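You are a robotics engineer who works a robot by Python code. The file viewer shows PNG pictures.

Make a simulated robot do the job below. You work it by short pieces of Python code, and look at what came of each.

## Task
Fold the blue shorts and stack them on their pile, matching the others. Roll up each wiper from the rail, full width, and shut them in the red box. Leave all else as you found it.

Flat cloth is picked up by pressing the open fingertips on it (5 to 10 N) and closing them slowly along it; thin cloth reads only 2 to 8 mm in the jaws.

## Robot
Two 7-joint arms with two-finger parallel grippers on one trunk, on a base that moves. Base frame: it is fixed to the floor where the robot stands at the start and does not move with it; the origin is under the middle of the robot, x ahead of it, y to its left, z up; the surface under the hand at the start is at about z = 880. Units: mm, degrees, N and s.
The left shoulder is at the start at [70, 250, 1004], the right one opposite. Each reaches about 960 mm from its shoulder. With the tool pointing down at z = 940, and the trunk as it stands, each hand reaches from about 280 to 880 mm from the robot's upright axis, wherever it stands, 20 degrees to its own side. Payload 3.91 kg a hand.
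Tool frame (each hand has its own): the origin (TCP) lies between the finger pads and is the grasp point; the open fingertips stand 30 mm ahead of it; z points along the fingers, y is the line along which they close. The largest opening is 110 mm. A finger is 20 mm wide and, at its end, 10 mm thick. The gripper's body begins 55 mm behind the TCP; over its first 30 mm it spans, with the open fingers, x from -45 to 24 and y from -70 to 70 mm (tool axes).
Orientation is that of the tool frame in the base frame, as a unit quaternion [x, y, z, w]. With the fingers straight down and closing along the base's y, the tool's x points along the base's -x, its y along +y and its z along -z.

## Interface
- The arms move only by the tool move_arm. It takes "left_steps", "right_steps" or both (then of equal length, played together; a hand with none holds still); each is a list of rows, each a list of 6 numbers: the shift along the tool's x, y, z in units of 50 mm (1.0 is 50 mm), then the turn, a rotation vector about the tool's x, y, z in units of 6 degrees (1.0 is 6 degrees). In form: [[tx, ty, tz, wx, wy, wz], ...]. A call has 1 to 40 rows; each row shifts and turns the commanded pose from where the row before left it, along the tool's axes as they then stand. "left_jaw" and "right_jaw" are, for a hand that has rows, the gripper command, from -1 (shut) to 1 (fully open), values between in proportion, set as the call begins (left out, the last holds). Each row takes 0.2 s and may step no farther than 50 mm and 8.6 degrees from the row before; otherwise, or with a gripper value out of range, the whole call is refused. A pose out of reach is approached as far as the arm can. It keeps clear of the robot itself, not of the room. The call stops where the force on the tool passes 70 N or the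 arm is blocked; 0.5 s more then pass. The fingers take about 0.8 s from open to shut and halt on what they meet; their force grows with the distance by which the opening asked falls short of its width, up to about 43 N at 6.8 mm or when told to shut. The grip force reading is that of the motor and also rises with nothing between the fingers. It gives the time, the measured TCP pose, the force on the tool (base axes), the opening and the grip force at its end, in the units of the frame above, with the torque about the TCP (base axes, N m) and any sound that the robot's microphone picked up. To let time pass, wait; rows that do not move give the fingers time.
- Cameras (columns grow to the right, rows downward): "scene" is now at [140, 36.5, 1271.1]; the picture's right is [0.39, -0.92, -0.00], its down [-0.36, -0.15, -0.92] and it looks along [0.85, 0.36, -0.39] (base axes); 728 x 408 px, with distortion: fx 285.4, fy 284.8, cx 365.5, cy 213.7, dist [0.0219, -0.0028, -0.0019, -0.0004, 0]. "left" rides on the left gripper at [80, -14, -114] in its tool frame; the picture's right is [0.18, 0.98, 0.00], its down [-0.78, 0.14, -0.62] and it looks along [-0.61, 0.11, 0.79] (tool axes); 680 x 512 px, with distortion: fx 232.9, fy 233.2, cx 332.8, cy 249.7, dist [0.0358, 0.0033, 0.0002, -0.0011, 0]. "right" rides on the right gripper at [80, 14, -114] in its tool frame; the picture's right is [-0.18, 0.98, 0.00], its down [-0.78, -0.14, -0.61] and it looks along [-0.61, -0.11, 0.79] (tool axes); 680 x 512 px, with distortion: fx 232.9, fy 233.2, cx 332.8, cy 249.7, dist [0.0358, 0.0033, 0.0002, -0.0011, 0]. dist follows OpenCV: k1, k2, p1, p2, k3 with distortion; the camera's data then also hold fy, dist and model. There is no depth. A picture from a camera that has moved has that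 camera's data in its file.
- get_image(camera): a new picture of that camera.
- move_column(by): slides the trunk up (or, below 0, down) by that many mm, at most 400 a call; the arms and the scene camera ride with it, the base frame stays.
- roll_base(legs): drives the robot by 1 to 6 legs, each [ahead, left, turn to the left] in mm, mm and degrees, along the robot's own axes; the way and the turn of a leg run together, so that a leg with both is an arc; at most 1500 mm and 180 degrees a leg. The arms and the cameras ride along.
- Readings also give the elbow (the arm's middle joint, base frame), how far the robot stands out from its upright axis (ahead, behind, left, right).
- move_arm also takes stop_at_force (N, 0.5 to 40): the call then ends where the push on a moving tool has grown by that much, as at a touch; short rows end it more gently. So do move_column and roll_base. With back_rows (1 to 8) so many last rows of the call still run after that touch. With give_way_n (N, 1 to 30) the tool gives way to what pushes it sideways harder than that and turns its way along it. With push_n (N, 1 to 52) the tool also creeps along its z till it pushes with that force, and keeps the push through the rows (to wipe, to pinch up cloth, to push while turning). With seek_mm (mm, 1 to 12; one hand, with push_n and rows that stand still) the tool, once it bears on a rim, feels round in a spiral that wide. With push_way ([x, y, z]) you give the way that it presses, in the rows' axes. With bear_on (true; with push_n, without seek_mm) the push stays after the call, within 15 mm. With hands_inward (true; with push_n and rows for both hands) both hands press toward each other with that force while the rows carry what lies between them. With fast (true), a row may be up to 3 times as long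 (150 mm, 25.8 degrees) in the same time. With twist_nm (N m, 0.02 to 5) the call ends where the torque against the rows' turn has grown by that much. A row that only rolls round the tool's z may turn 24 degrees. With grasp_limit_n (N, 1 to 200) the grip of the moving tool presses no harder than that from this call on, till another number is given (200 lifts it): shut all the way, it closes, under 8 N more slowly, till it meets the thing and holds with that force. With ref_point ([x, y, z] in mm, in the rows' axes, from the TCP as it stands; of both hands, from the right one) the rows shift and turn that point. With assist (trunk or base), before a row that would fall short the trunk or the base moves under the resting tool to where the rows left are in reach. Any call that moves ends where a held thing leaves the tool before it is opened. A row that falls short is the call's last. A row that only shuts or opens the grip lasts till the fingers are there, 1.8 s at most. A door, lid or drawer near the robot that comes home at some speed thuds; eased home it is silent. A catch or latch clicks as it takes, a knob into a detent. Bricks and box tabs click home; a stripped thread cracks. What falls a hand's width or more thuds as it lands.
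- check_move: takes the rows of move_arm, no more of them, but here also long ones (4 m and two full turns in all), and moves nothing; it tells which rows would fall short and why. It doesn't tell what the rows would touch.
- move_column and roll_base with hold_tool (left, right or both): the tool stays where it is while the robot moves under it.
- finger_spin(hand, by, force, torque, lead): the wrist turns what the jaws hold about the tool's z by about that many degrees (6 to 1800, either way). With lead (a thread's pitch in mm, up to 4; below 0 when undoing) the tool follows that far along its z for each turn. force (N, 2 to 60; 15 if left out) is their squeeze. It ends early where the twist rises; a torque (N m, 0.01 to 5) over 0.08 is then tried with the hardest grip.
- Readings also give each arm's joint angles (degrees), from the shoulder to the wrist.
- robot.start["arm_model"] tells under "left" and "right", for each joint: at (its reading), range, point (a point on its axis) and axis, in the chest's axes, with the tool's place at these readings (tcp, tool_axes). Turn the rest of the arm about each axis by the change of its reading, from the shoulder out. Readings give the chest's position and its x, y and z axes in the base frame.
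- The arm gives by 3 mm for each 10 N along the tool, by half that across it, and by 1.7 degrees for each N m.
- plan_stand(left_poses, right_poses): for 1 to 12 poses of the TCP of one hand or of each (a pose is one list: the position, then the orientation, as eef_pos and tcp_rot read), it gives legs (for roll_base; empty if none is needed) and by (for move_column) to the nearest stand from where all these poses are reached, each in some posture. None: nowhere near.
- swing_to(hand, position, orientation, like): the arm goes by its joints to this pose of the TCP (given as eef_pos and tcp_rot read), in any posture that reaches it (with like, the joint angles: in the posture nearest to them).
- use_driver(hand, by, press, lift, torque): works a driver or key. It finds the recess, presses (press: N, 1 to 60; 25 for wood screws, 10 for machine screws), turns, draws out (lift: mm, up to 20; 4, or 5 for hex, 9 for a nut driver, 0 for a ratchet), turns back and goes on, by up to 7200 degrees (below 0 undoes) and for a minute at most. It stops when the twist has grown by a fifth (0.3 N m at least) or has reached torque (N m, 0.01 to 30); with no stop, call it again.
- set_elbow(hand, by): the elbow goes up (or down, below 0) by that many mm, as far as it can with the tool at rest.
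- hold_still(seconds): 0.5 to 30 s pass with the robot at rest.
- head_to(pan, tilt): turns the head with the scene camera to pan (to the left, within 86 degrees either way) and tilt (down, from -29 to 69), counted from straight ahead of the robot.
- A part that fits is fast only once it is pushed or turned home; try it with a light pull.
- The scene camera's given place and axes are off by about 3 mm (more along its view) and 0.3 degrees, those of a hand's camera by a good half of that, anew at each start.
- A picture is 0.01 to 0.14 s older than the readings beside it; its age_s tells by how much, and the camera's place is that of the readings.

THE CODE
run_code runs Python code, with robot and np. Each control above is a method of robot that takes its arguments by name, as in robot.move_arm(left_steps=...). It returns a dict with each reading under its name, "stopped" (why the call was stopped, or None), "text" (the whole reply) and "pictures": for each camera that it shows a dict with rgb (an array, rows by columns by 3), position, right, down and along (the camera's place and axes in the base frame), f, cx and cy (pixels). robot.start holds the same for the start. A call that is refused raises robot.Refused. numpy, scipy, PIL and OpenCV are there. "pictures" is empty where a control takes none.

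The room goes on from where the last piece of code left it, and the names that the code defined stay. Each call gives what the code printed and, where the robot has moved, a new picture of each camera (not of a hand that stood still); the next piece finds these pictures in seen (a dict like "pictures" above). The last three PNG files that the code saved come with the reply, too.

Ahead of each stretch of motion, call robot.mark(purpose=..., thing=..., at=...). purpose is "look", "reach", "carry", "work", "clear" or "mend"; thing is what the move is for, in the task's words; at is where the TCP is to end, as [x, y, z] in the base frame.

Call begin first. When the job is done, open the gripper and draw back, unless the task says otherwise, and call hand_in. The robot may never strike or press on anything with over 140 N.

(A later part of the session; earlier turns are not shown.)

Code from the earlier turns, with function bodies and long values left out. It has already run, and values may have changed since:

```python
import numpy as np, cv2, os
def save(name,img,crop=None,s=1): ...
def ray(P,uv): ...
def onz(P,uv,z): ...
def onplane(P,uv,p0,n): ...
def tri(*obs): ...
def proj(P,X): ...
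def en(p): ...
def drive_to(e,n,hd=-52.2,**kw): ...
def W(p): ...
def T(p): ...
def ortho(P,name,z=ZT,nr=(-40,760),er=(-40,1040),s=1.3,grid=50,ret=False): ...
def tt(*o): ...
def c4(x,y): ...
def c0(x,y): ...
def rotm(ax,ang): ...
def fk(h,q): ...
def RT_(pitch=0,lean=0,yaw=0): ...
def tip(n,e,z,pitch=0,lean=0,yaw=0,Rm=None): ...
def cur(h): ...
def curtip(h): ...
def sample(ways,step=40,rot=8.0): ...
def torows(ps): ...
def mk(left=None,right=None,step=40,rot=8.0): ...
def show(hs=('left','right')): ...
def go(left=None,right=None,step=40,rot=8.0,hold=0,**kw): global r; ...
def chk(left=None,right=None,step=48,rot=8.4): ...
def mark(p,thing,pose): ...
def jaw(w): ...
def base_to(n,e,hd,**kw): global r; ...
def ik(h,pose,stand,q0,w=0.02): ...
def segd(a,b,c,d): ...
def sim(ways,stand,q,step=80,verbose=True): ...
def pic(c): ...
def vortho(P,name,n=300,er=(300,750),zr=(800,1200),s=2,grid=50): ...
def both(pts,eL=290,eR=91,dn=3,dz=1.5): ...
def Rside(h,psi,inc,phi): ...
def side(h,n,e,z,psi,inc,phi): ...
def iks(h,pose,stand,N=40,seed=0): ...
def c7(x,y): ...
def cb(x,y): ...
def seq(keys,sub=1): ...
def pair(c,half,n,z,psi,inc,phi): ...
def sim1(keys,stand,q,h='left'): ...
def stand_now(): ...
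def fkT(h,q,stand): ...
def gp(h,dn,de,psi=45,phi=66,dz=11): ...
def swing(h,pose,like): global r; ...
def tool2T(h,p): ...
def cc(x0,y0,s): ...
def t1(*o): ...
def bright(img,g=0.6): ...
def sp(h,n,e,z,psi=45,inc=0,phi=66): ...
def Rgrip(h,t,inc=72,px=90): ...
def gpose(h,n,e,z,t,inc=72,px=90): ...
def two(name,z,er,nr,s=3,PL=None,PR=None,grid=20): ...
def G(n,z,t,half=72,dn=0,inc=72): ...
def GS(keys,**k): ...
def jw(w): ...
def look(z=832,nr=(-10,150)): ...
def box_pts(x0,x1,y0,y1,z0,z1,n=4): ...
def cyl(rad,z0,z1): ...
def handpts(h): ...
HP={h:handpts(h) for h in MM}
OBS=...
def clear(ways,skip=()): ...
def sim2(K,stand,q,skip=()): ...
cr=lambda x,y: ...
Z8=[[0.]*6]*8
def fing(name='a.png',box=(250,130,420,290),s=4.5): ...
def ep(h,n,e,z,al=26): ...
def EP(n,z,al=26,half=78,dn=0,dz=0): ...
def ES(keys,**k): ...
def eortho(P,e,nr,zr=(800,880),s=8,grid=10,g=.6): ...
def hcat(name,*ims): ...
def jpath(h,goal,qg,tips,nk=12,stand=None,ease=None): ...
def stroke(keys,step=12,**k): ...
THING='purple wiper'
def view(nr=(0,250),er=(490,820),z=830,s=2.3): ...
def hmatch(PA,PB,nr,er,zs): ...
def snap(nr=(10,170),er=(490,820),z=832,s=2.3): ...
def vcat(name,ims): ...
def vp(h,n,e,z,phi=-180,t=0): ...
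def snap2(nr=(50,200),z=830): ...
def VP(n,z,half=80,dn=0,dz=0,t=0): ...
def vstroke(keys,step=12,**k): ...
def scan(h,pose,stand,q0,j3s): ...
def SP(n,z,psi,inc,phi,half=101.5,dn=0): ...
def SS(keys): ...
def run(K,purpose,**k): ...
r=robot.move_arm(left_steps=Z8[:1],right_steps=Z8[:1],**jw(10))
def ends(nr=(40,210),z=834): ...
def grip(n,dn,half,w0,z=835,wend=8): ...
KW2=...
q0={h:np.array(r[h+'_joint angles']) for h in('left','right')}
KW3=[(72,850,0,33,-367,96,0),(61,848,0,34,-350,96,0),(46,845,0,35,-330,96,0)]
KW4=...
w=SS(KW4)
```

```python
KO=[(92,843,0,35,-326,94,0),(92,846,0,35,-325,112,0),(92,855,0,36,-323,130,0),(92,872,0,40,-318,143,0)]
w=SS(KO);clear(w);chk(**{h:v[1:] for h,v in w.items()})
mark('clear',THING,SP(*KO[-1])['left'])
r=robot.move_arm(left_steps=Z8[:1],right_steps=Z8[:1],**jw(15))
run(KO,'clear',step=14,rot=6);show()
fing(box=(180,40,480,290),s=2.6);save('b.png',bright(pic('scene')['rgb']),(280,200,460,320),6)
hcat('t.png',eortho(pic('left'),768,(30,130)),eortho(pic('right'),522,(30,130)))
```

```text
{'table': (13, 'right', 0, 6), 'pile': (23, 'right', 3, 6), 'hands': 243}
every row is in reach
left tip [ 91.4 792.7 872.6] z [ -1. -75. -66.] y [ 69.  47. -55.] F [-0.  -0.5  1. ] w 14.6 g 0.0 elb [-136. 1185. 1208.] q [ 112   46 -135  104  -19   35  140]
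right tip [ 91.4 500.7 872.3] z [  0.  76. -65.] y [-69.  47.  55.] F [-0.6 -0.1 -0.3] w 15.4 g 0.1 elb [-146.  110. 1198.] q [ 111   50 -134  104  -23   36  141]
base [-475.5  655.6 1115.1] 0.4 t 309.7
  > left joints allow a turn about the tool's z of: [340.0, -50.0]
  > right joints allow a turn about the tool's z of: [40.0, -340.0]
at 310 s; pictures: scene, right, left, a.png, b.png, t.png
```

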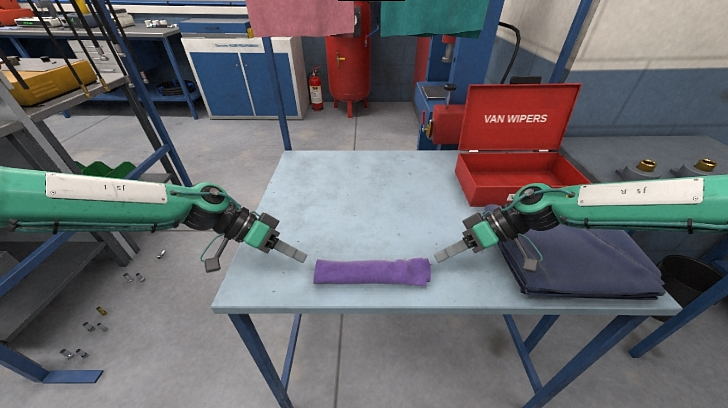

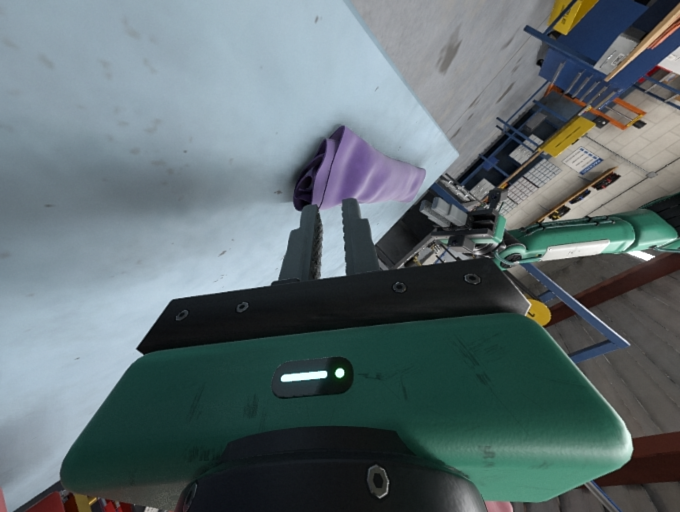

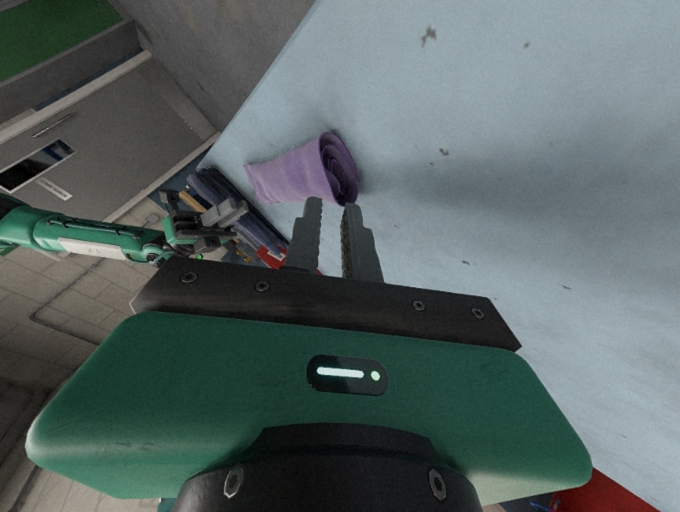

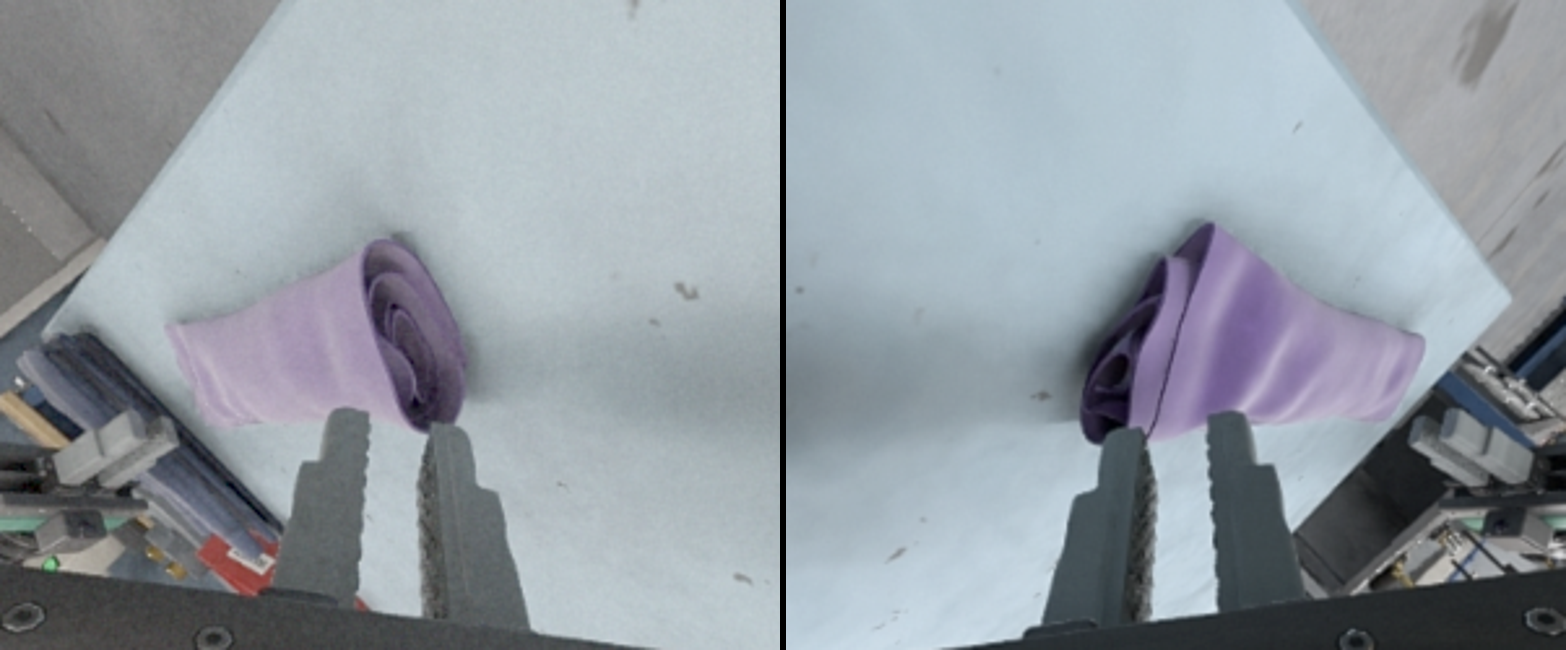

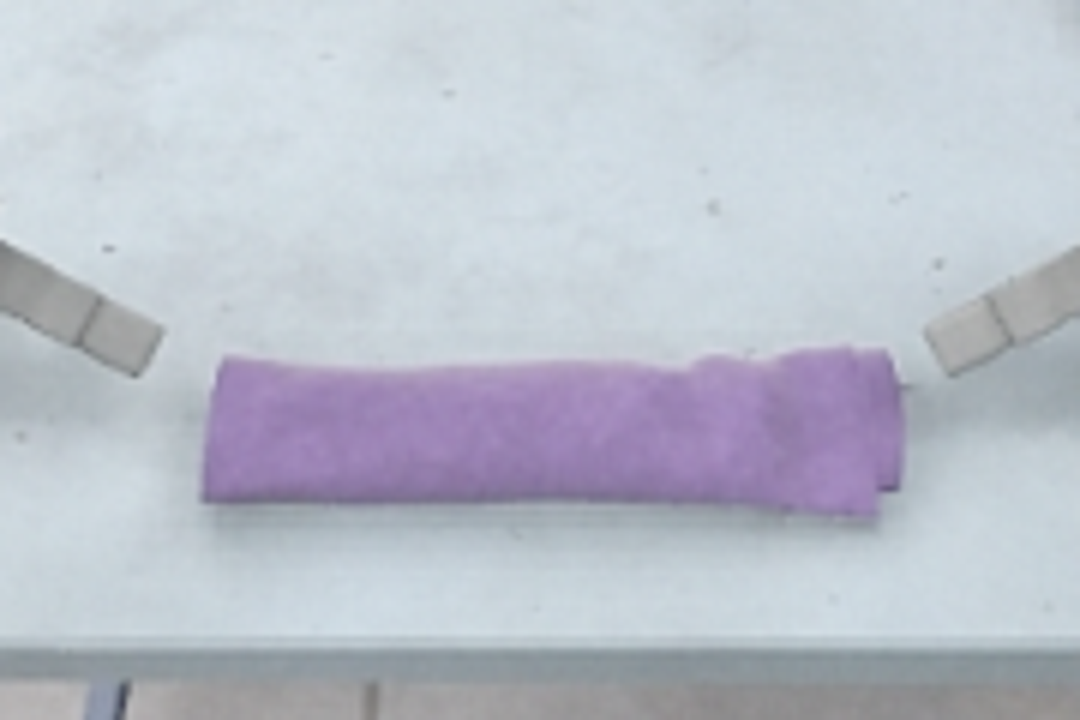

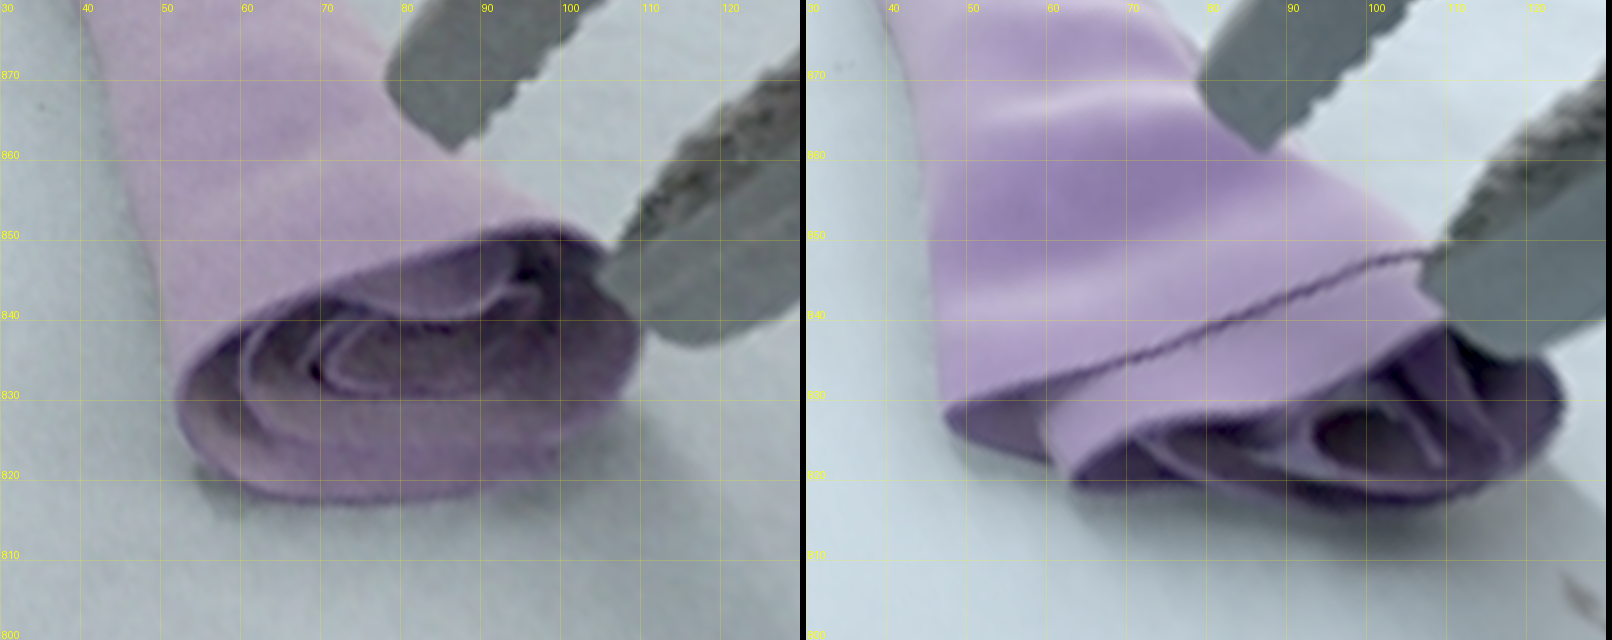

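```python
c=642
KB=[(92,872,0,41,-318,146,0),(88,900,0,52,-270,128,0),(85,905,0,60,-190,110,0),(82,890,0,66,-120,101,0),(82,872,0,68,-90,100,0)]
w=SS(KB);clear(w);q0={h:np.array(r[h+'_joint angles']) for h in('left','right')};sim(w,stand_now(),q0,step=40)
run(KB,'reach',step=30,rot=16,fast=True,hold=1,**jw(78));show()
ends(nr=(20,150))
```

```text
{'table': (56, 'left', 0, 41), 'pile': (34, 'right', 0, 41), 'hands': 103}
err 0.0 clear 125 ('left', array([ 102,   38, -112,  106,  -73,   54,  -30]), array([ -88., 1137., 1178.])) ('right', array([ 102,   42, -112,  107,  -73,   56,  -32]), array([ -99.,  151., 1172.]))
left tip [ 81.8 742.  872.1] z [ -0. -38. -93.] y [-100.   -0.    0.] F [-0.2  0.   0.1] w 78.3 g 0.1 elb [ -89. 1145. 1162.] q [ 100   39 -108  107  -76   57  -29]
right tip [ 82.1 541.9 872. ] z [ -1.  37. -93.] y [100.   0.  -0.] F [-0.3 -0.1  0. ] w 78.0 g 0.1 elb [-102.  145. 1152.] q [  98   43 -106  108  -76   59  -31]
base [-475.5  655.6 1114.8] 0.4 t 313.2
  > left joints allow a turn about the tool's z of: [140.0, -220.0]
  > right joints allow a turn about the tool's z of: [220.0, -140.0]
at 313 s; pictures: scene, right, left, t.png
```

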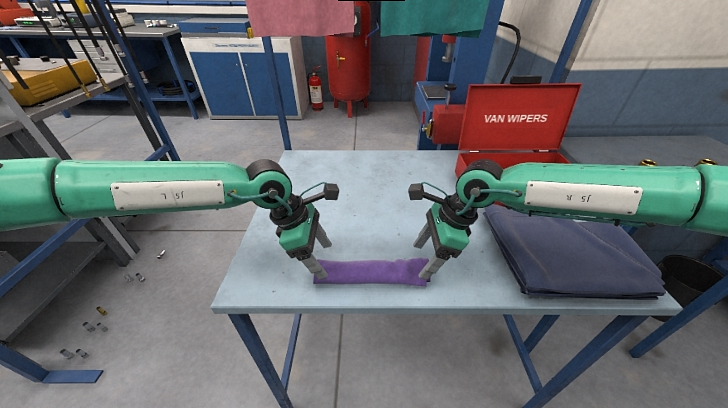

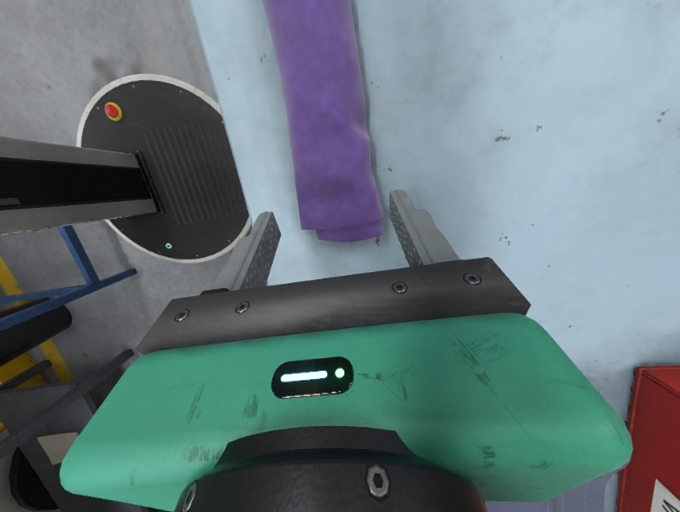

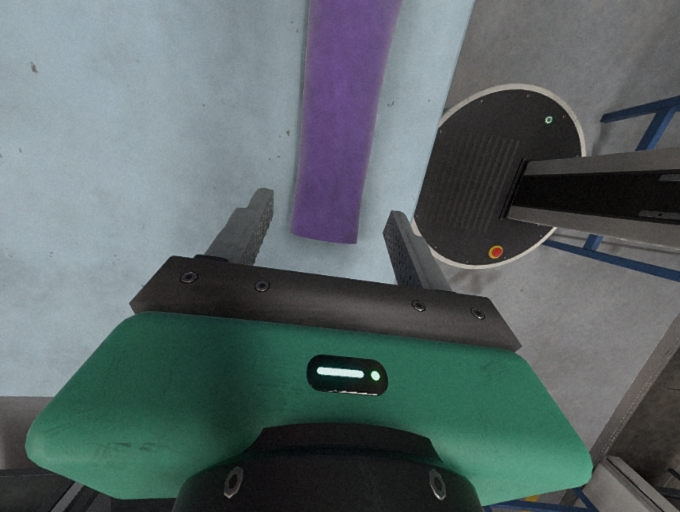

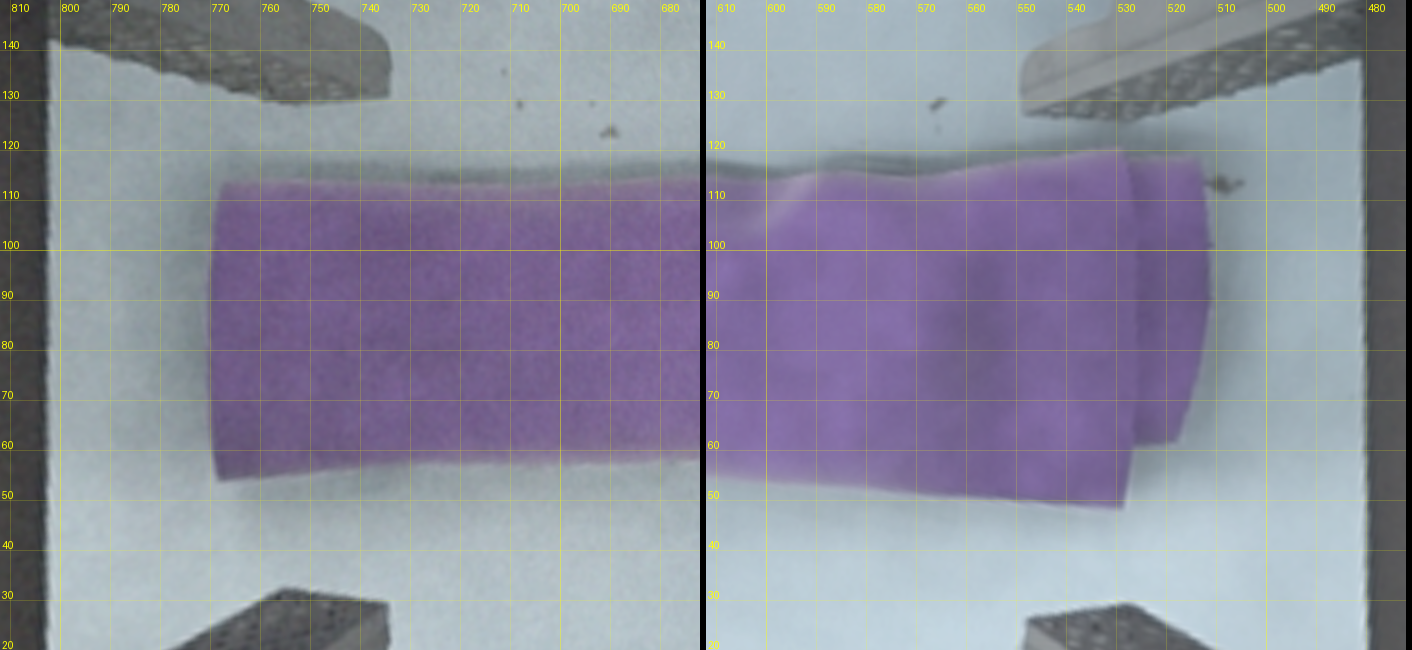

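```python
c=645
g=SP(84.5,828,0,68,-90,94,0);mark('reach',THING,g['left'])
go(left=[g['left']],right=[g['right']],step=14);print(r['left_ft_force'],r['right_ft_force'])
g=SP(84.5,829.5,0,68,-90,94,0);go(left=[g['left']],right=[g['right']],hold=3,**jw(9));show()
g=SP(95,935,0,68,-90,93,0);mark('carry',THING,g['left']);go(left=[g['left']],right=[g['right']],step=25);show()
fing(box=(180,0,480,290),s=2.6);save('b.png',bright(pic('scene')['rgb']),(280,160,460,300),6)
```

```text
[-0.2, 0.2, 0.2] [-0.4, 0.3, 0.1]
left tip [ 84.3 738.9 829.9] z [ -0. -38. -93.] y [-100.    1.    0.] F [-0.3 -0.8  0.6] w 11.9 g 19.1 elb [ -82. 1138. 1141.] q [  95   38 -109  105  -79   54  -29]
right tip [ 84.2 551.2 830.7] z [ -0.  37. -93.] y [100.  -0.  -0.] F [-0.3  0.6  0.7] w 13.8 g 26.0 elb [ -92.  156. 1135.] q [  95   41 -108  106  -80   55  -30]
base [-475.5  655.6 1116.5] 0.4 t 315.8
  > left_mean force: [-0.71, -0.13, 0.48]
  > right_mean force: [0.11, 0.48, 0.57]
  > left joints allow a turn about the tool's z of: [140.0, -220.0]
  > right joints allow a turn about the tool's z of: [220.0, -140.0]
left tip [ 95.3 738.3 934.4] z [  0. -38. -93.] y [-100.   -0.    0.] F [-0.5 -0.1 -0.2] w 11.6 g 18.4 elb [ -91. 1140. 1188.] q [ 104   39 -104  104  -70   63  -30]
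right tip [ 94.7 551.6 933.8] z [  0.  37. -93.] y [100.   0.   0.] F [-0.3  0.1 -0.1] w 13.8 g 26.2 elb [-100.  154. 1179.] q [ 103   42 -103  105  -71   64  -31]
base [-475.5  655.6 1114.3] 0.4 t 318.0
  > left joints allow a turn about the tool's z of: [140.0, -230.0]
  > right joints allow a turn about the tool's z of: [230.0, -140.0]
at 318 s; pictures: scene, right, left, a.png, b.png
```

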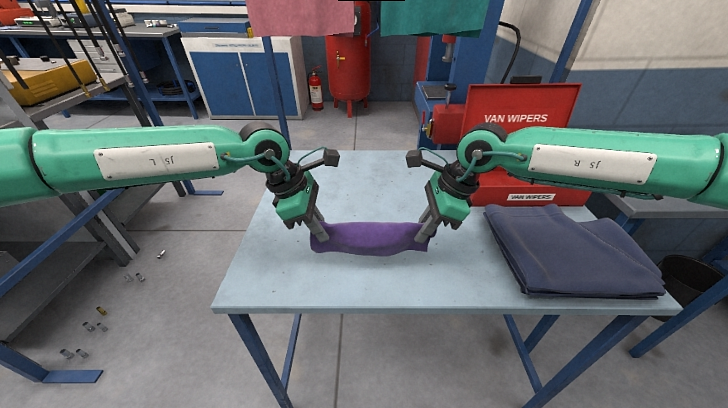

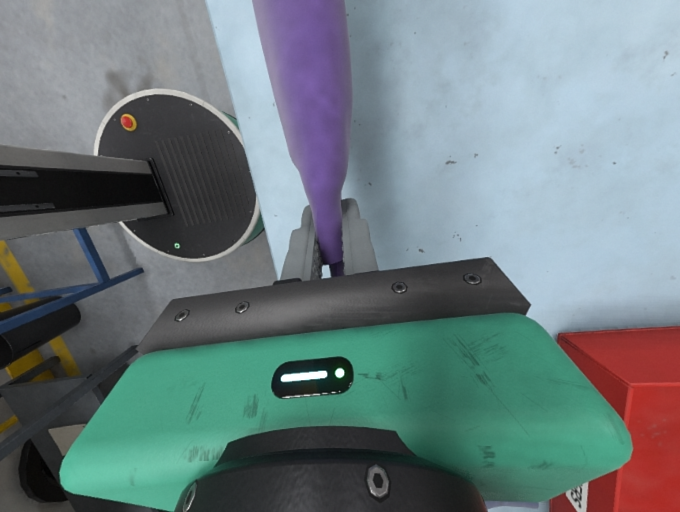

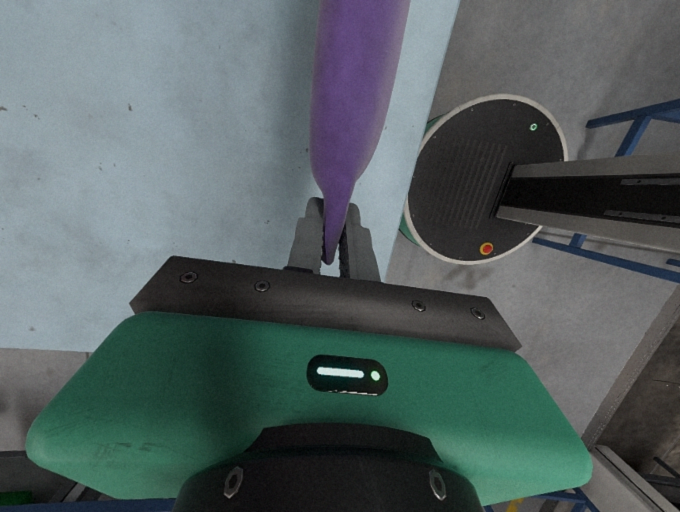

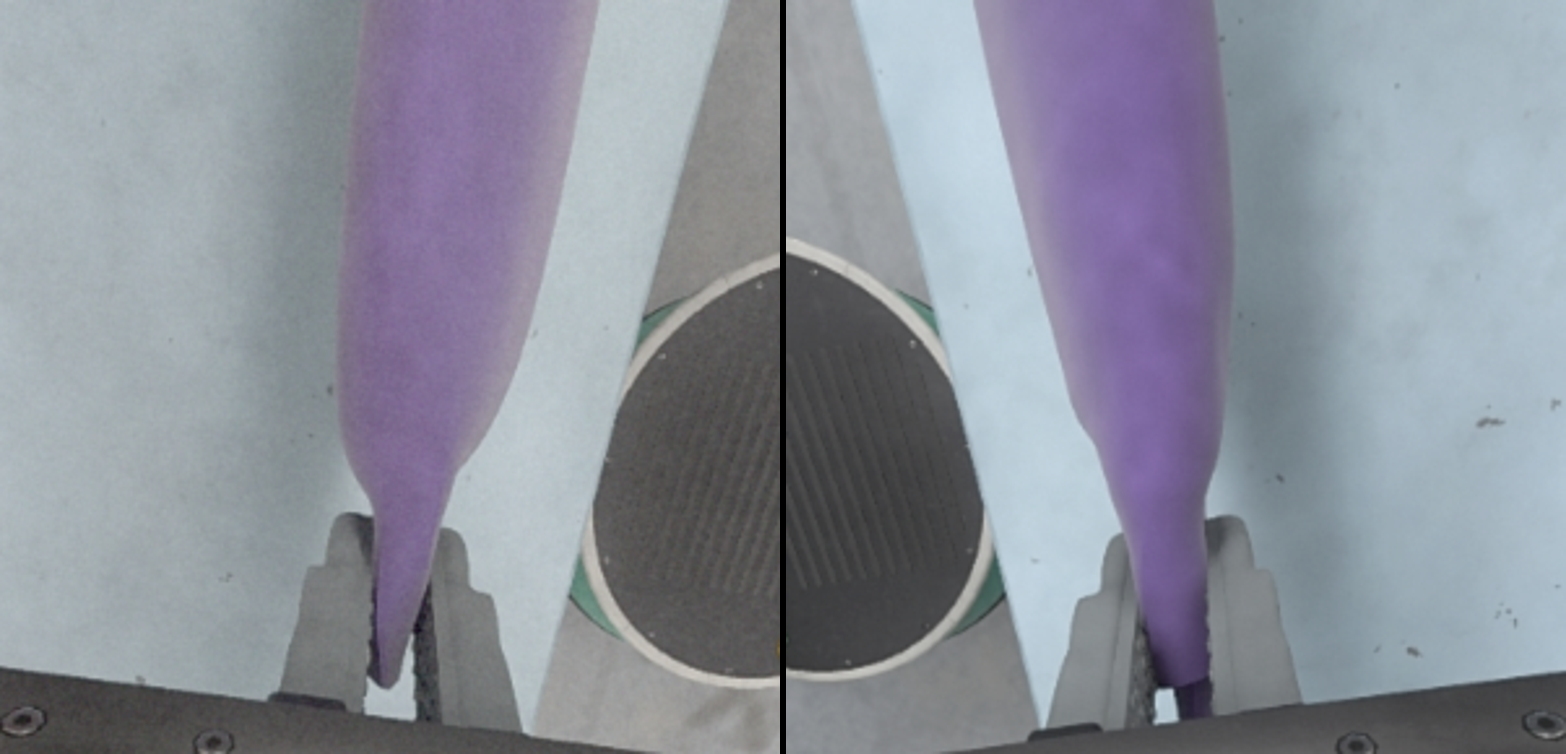

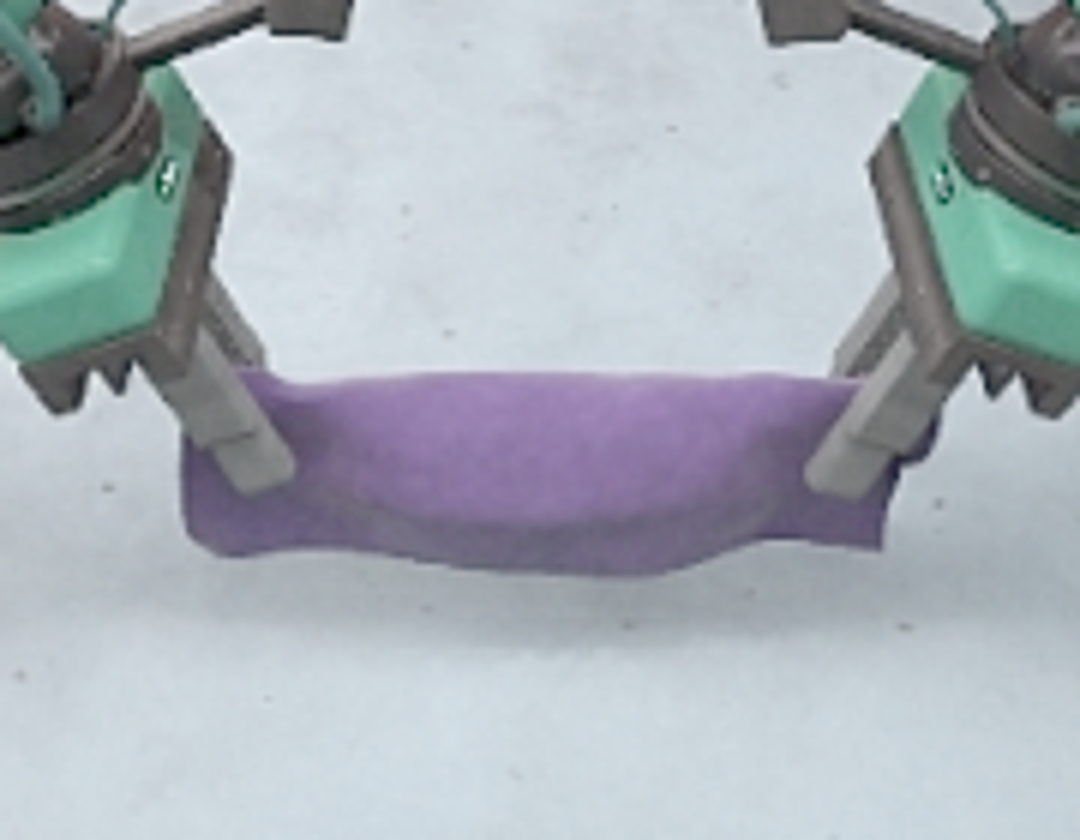

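```python
def BP(n,z,t,half=93,cb=178,inc=68): return dict(left=gpose('left',n,cb+half,z,t,inc),right=gpose('right',n,cb-half,z,t,inc))
def BS(keys,**k):
    ps=[BP(*a,**k) for a in keys];return {h:[p[h] for p in ps] for h in('left','right')}
print(np.round(BP(100,900,0)['left'][1]-SP(100,900,0,68,-90)['left'][1],3).max(), np.round(BP(100,900,-25)['left'][1][:,2],2))
q0={h:np.array(r[h+'_joint angles']) for h in('left','right')}
for St in((-325,280,0,1114.),(-325,200,0,1114.),(-360,280,0,1114.)):
    w=BS([(St[0]+570,935,0),(400,955,-15),(490,930,-28),(505,870,-28),(490,835,-22)]);sim(w,St,q0,step=40)
OBS['lid']=([537,590],[8,345],[885,1100])
def lidgap(w):
    ps=sample(w,15,6);m=1e9
    for h in ps:
        for p,Rm in ps[h]:
            X=p+HP[h]@Rm.T;X=X[(X[:,2]>885)&(X[:,2]<1110)&(X[:,1]>0)&(X[:,1]<350)]
            if len(X): m=min(m,((533+(X[:,2]-890)*.2)-X[:,0]).min())
    return round(m)
print(lidgap(w));clear(w,skip=('lid',))
```

```text
0.0 [ 0.4 -0.4 -0.8]
err 0.0 clear 111 ('left', array([  89,   11, -104,   55,  -80,   47,  -52]), array([ 137.,  588., 1101.])) ('right', array([  87,   32, -100,   63,  -76,   50,  -69]), array([  91., -165., 1095.]))
err 0.0 clear 111 ('left', array([  89,   20, -103,   61,  -79,   47,  -57]), array([ 123.,  570., 1102.])) ('right', array([  88,   25, -101,   62,  -79,   48,  -60]), array([ 112., -200., 1097.]))
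err 0.0 clear 111 ('left', array([  86,    6, -101,   41,  -76,   50,  -62]), array([ 105.,  549., 1087.])) ('right', array([ 86,  26, -98,  51, -72,  52, -76]), array([  73., -129., 1086.]))
10
{'green': (46, 'left', 16, 27), 'table': (54, 'right', 26, 27), 'box': (-19, 'right', 26, 27), 'hands': 87}
at 318 s; pictures: none, as the robot has not moved
```

```python
mark('carry',THING,BP(430,960,-10,inc=76)['left'])
base_to(-328,265,0);show()
w=BS([(330,955,-5),(430,960,-12)],inc=75);w0={h:[cur(h)]+w[h] for h in w};print(lidgap(w0));clear(w0,skip=('lid',))
go(**w,step=40);show()
PS=pic('scene');PL=pic('left');PR=pic('right')
save('b.png',bright(PS['rgb']),(270,100,560,320),4)
hcat('t.png',ortho(PL,None,z=892,er=(150,380),nr=(310,560),s=3.2,grid=20,ret=True),ortho(PR,None,z=892,er=(-20,210),nr=(310,560),s=3.2,grid=20,ret=True))
```

```text
leg [ 146.1 -391.1   -0.4]
left tip [244.9 345.  934.2] z [ -0. -37. -93.] y [-100.    0.    0.] F [ 0.1 -0.4 -0.2] w 11.6 g 19.2 elb [  60.  748. 1188.] q [ 104   39 -104  104  -70   63  -30]
right tip [243.9 158.4 933.8] z [  0.  38. -93.] y [100.   0.   0.] F [-0.1  0.2 -0.2] w 13.8 g 26.8 elb [  47. -239. 1179.] q [ 103   42 -103  105  -71   64  -31]
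base [-325.4  265.6 1114.4] -0.1 t 332.1
80
{'green': (26, 'left', 15, 16), 'hands': 43}
left tip [430.6 271.1 960.4] z [ 20. -26. -95.] y [-98.  -0. -20.] F [-0.2 -0.5 -0.4] w 11.6 g 17.6 elb [ 127.  598. 1194.] q [ 102   15 -103   66  -74   67  -42]
right tip [430.8  85.7 959.3] z [ 20.  26. -95.] y [98.  0. 21.] F [-0.3  0.2  0. ] w 13.2 g 25.3 elb [  82. -189. 1180.] q [ 102   33 -101   74  -75   70  -53]
base [-325.3  265.6 1114.5] -0.1 t 334.5
  > left joints allow a turn about the tool's z of: [130.0, -230.0]
  > right joints allow a turn about the tool's z of: [240.0, -120.0]
at 335 s; pictures: scene, right, left, b.png, t.png
```

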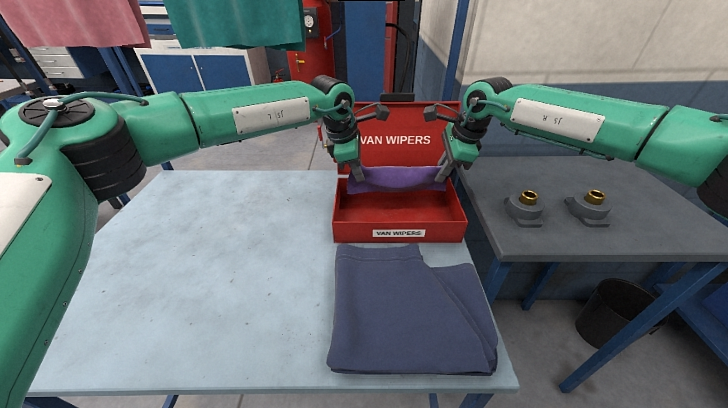

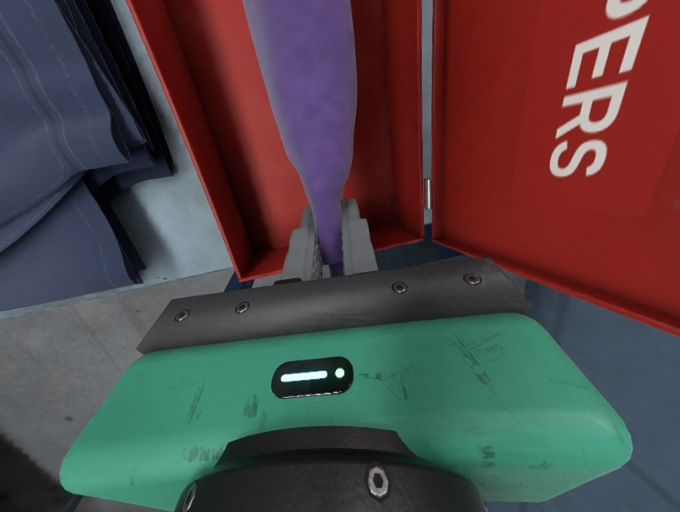

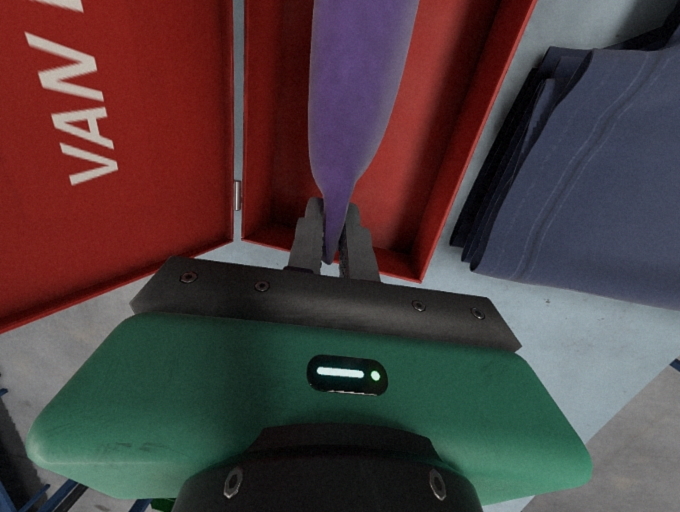

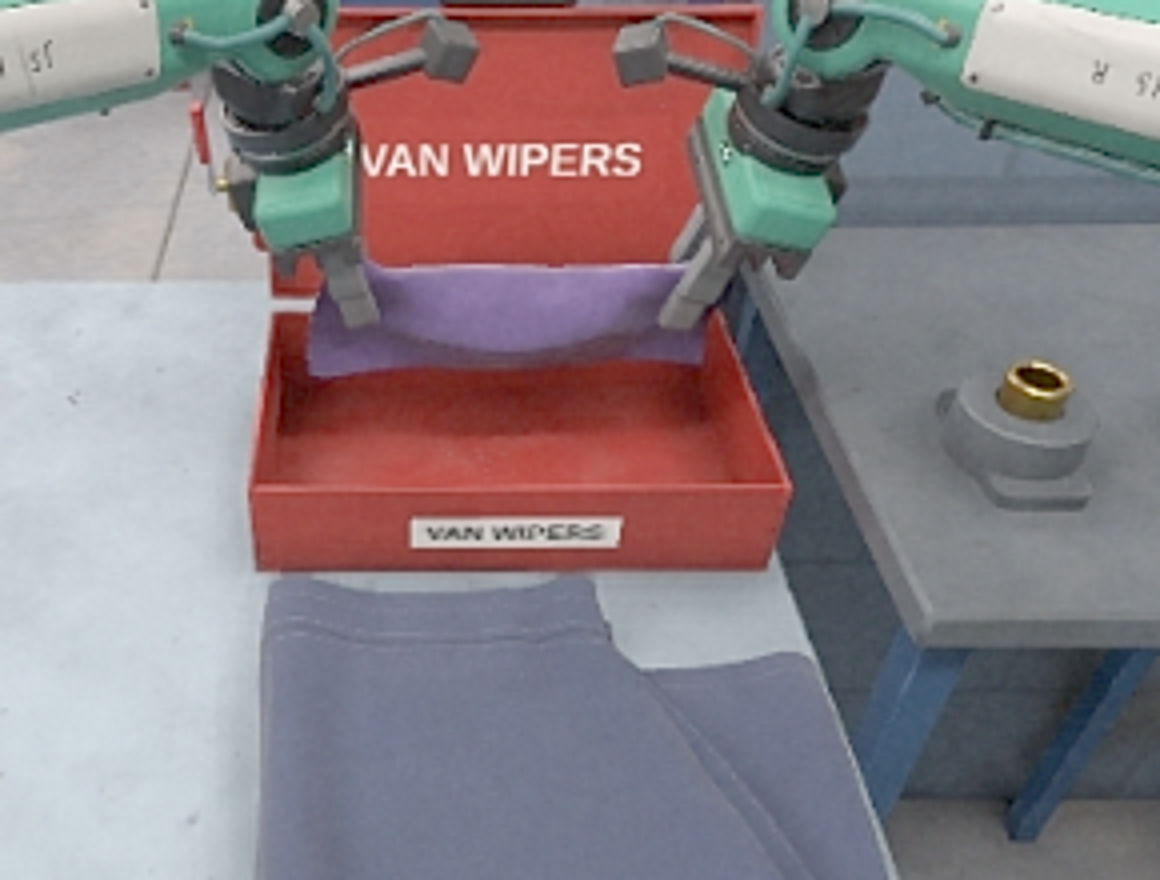

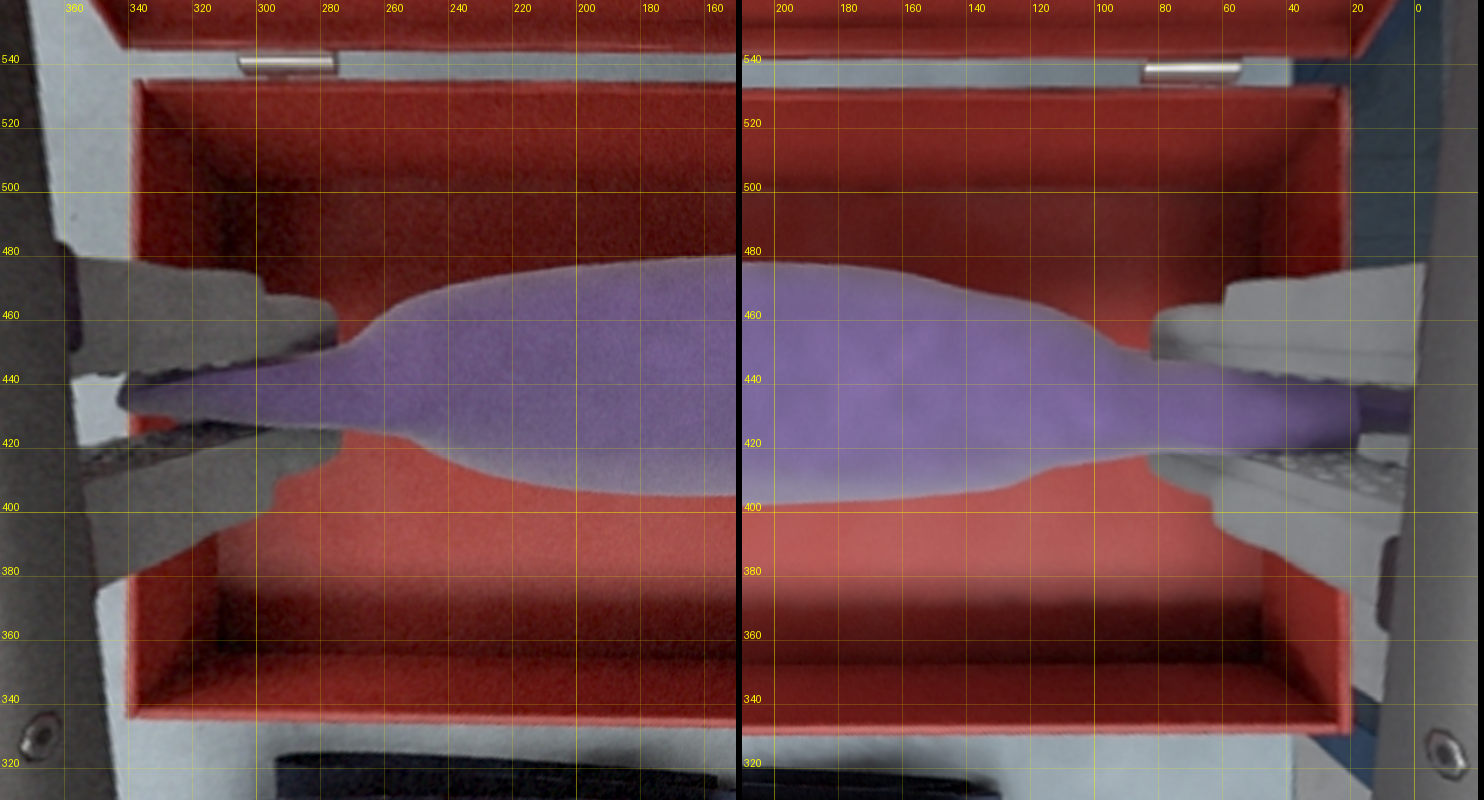

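```python
cs=cc(270,100,4)
print(t1((PS,cs(251,486)),(PL,(424,281))),t1((PS,cs(792,484)),(PR,(238,283))))
def boxgap(w,rim=895):
    ps=sample(w,10,5);m=1e9
    for h in ps:
        for p,Rm in ps[h]:
            X=p+HP[h]@Rm.T;ins=np.min([X[:,0]-337,530-X[:,0],X[:,1]-25,335-X[:,1]],0);m=min(m,np.maximum(ins,X[:,2]-rim).min())
    return round(m)
KP=[(482,935,-15),(502,888,-18),(500,864,-15),(489,846,-11)]
w=BS(KP,inc=76,cb=180);w0={h:[cur(h)]+w[h] for h in w};print(lidgap(w0),boxgap(w0));clear(w0,skip=('lid','box'));chk(**w)
```

```text
(array([333.3, 340.6, 892.1]), [3.1, 3.1]) (array([330.4,  18.7, 896.3]), [2.0, 2.0])
-4 16
{'green': (22, 'left', 1, 12), 'hands': 41}
every row is in reach
at 335 s; pictures: scene
```

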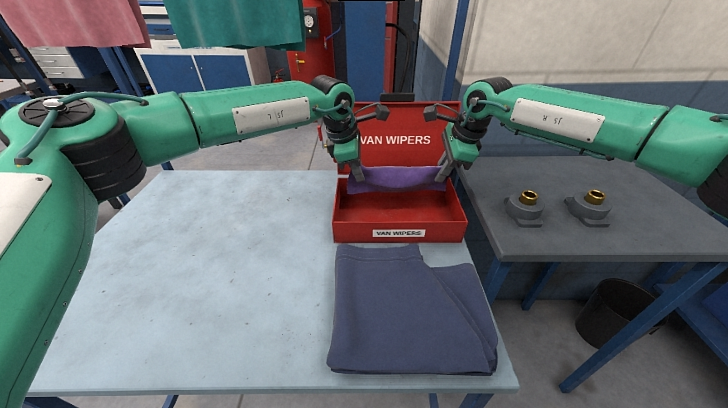

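```python
KP=[(476,935,-15),(496,890,-18)];w=BS(KP,inc=76,cb=180);mark('carry',THING,BP(485,845,-11,inc=76,cb=180)['left'])
go(**w,step=25)
w=BS([(495,864,-15),(485,845,-11)],inc=76,cb=180);go(**w,step=10,stop_at_force=8);show()
save('b.png',bright(pic('scene')['rgb']),(310,130,490,260),6);fing(box=(160,0,500,290),s=2.3)
```

```text
left tip [485.3 273.3 844.6] z [ 18. -25. -95.] y [-98.  -0. -19.] F [-0.  -0.9  0.2] w 11.3 g 17.3 elb [ 143.  543. 1115.] q [  91    7 -104   47  -76   63  -54]
right tip [484.9  86.8 845. ] z [ 19.  24. -95.] y [98. -0. 20.] F [0.2 1.  0.1] w 11.3 g 16.6 elb [ 114. -138. 1119.] q [  91   25 -103   57  -75   63  -63]
base [-325.4  265.7 1113.6] -0.1 t 339.1
  > left joints allow a turn about the tool's z of: [110.0, -230.0]
  > right joints allow a turn about the tool's z of: [240.0, -110.0]
at 339 s; pictures: scene, right, left, b.png, a.png
```

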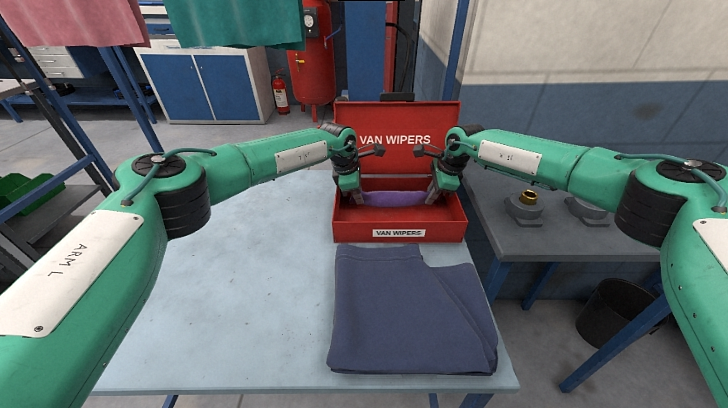

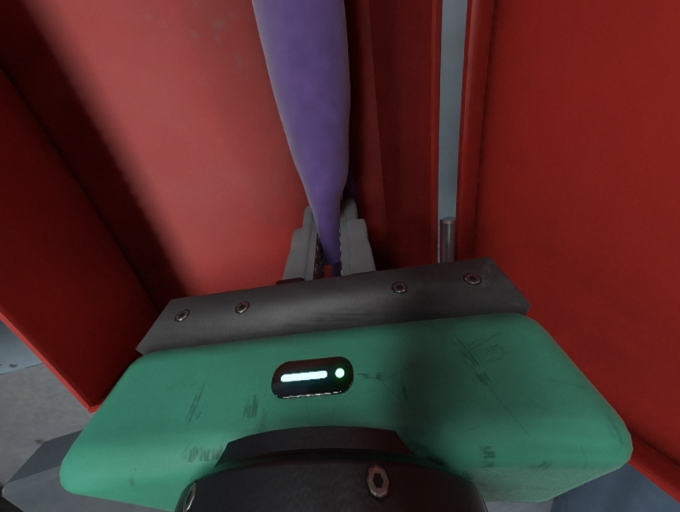

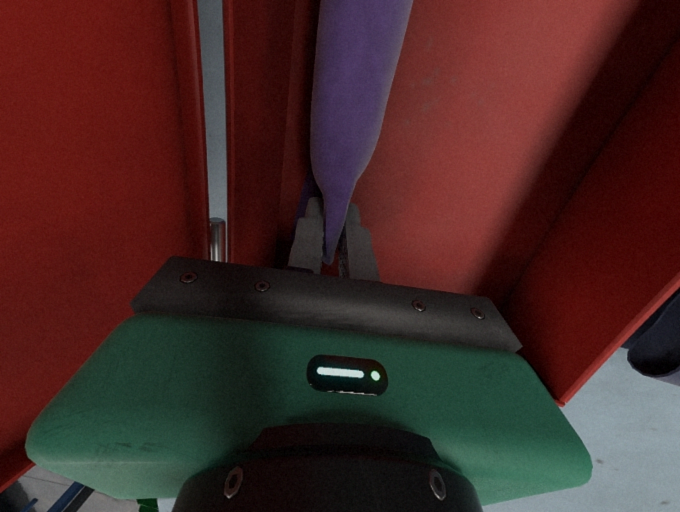

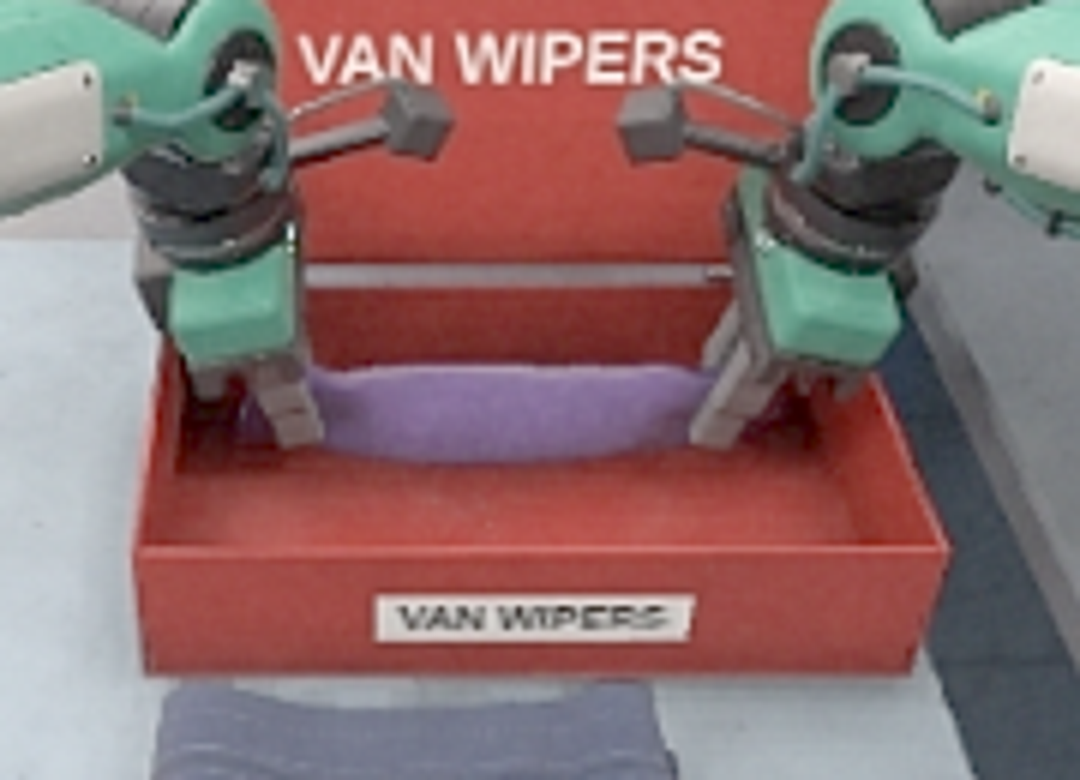

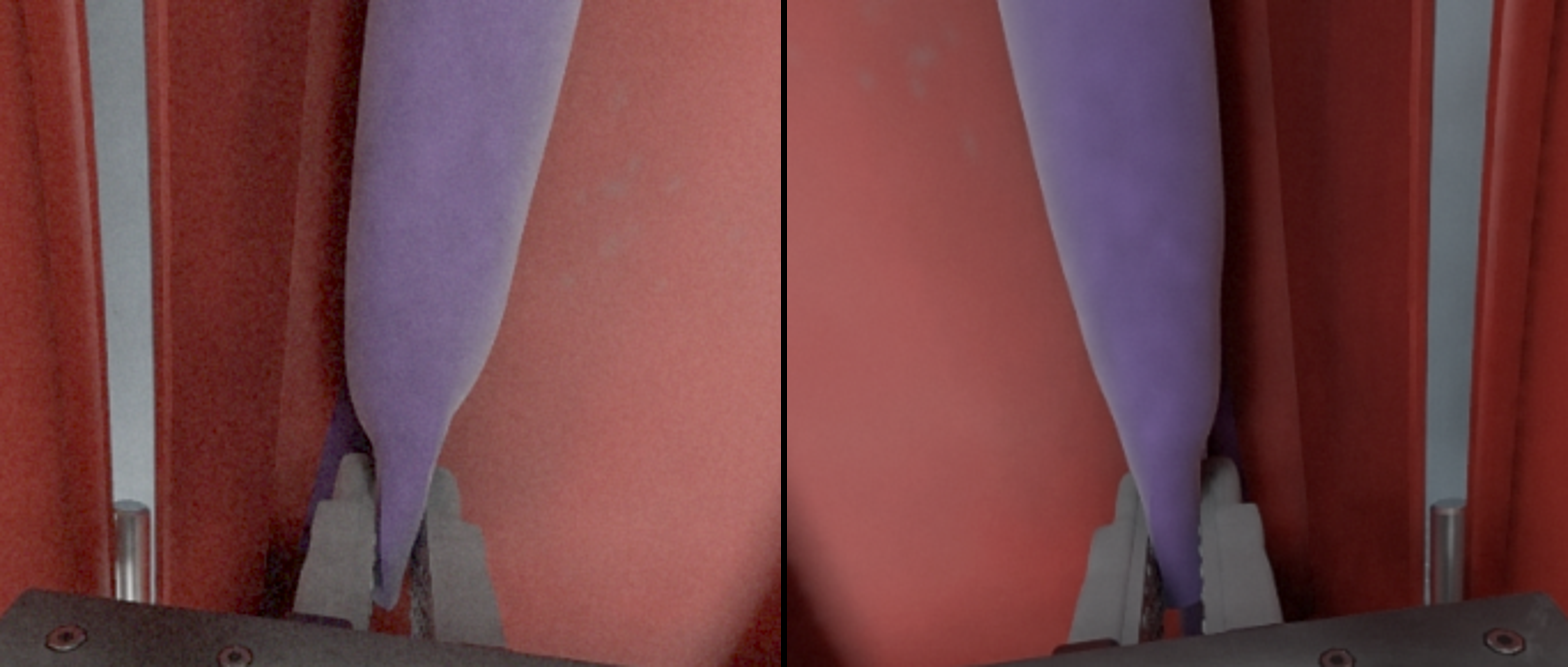

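```python
w=BS([(480,837,-6)],inc=76,cb=180);w0={h:[cur(h)]+w[h] for h in w};print(lidgap(w0),boxgap(w0));go(**w,step=6,stop_at_force=8)
mark('clear',THING,BP(440,965,-12,inc=74,cb=180)['left'])
r=robot.move_arm(left_steps=Z8[:2],right_steps=Z8[:2],**jw(54))
w=BS([(477,870,-8),(468,915,-11),(435,955,-12)],inc=75,cb=180);go(**w,step=22);show()
PL=pic('left');PR=pic('right')
save('b.png',bright(pic('scene')['rgb']),(310,130,490,260),6)
hcat('t.png',ortho(PL,None,z=838,er=(150,380),nr=(310,560),s=3.2,grid=20,ret=True),ortho(PR,None,z=838,er=(-20,210),nr=(310,560),s=3.2,grid=20,ret=True))
```

```text
-4 11
left tip [433.7 274.4 955.8] z [ 20. -26. -94.] y [-98.  -0. -21.] F [-0.  -0.2 -0.2] w 54.3 g 0.1 elb [ 127.  599. 1191.] q [ 102   15 -103   66  -75   66  -42]
right tip [434.5  86.9 955.1] z [ 20.  26. -94.] y [98. -0. 21.] F [-0.  -0.4  0. ] w 54.5 g 0.1 elb [  84. -186. 1177.] q [ 101   33 -101   73  -75   69  -53]
base [-325.4  265.7 1114.6] -0.1 t 343.1
  > left joints allow a turn about the tool's z of: [130.0, -230.0]
  > right joints allow a turn about the tool's z of: [240.0, -120.0]
at 343 s; pictures: scene, right, left, b.png, t.png
```

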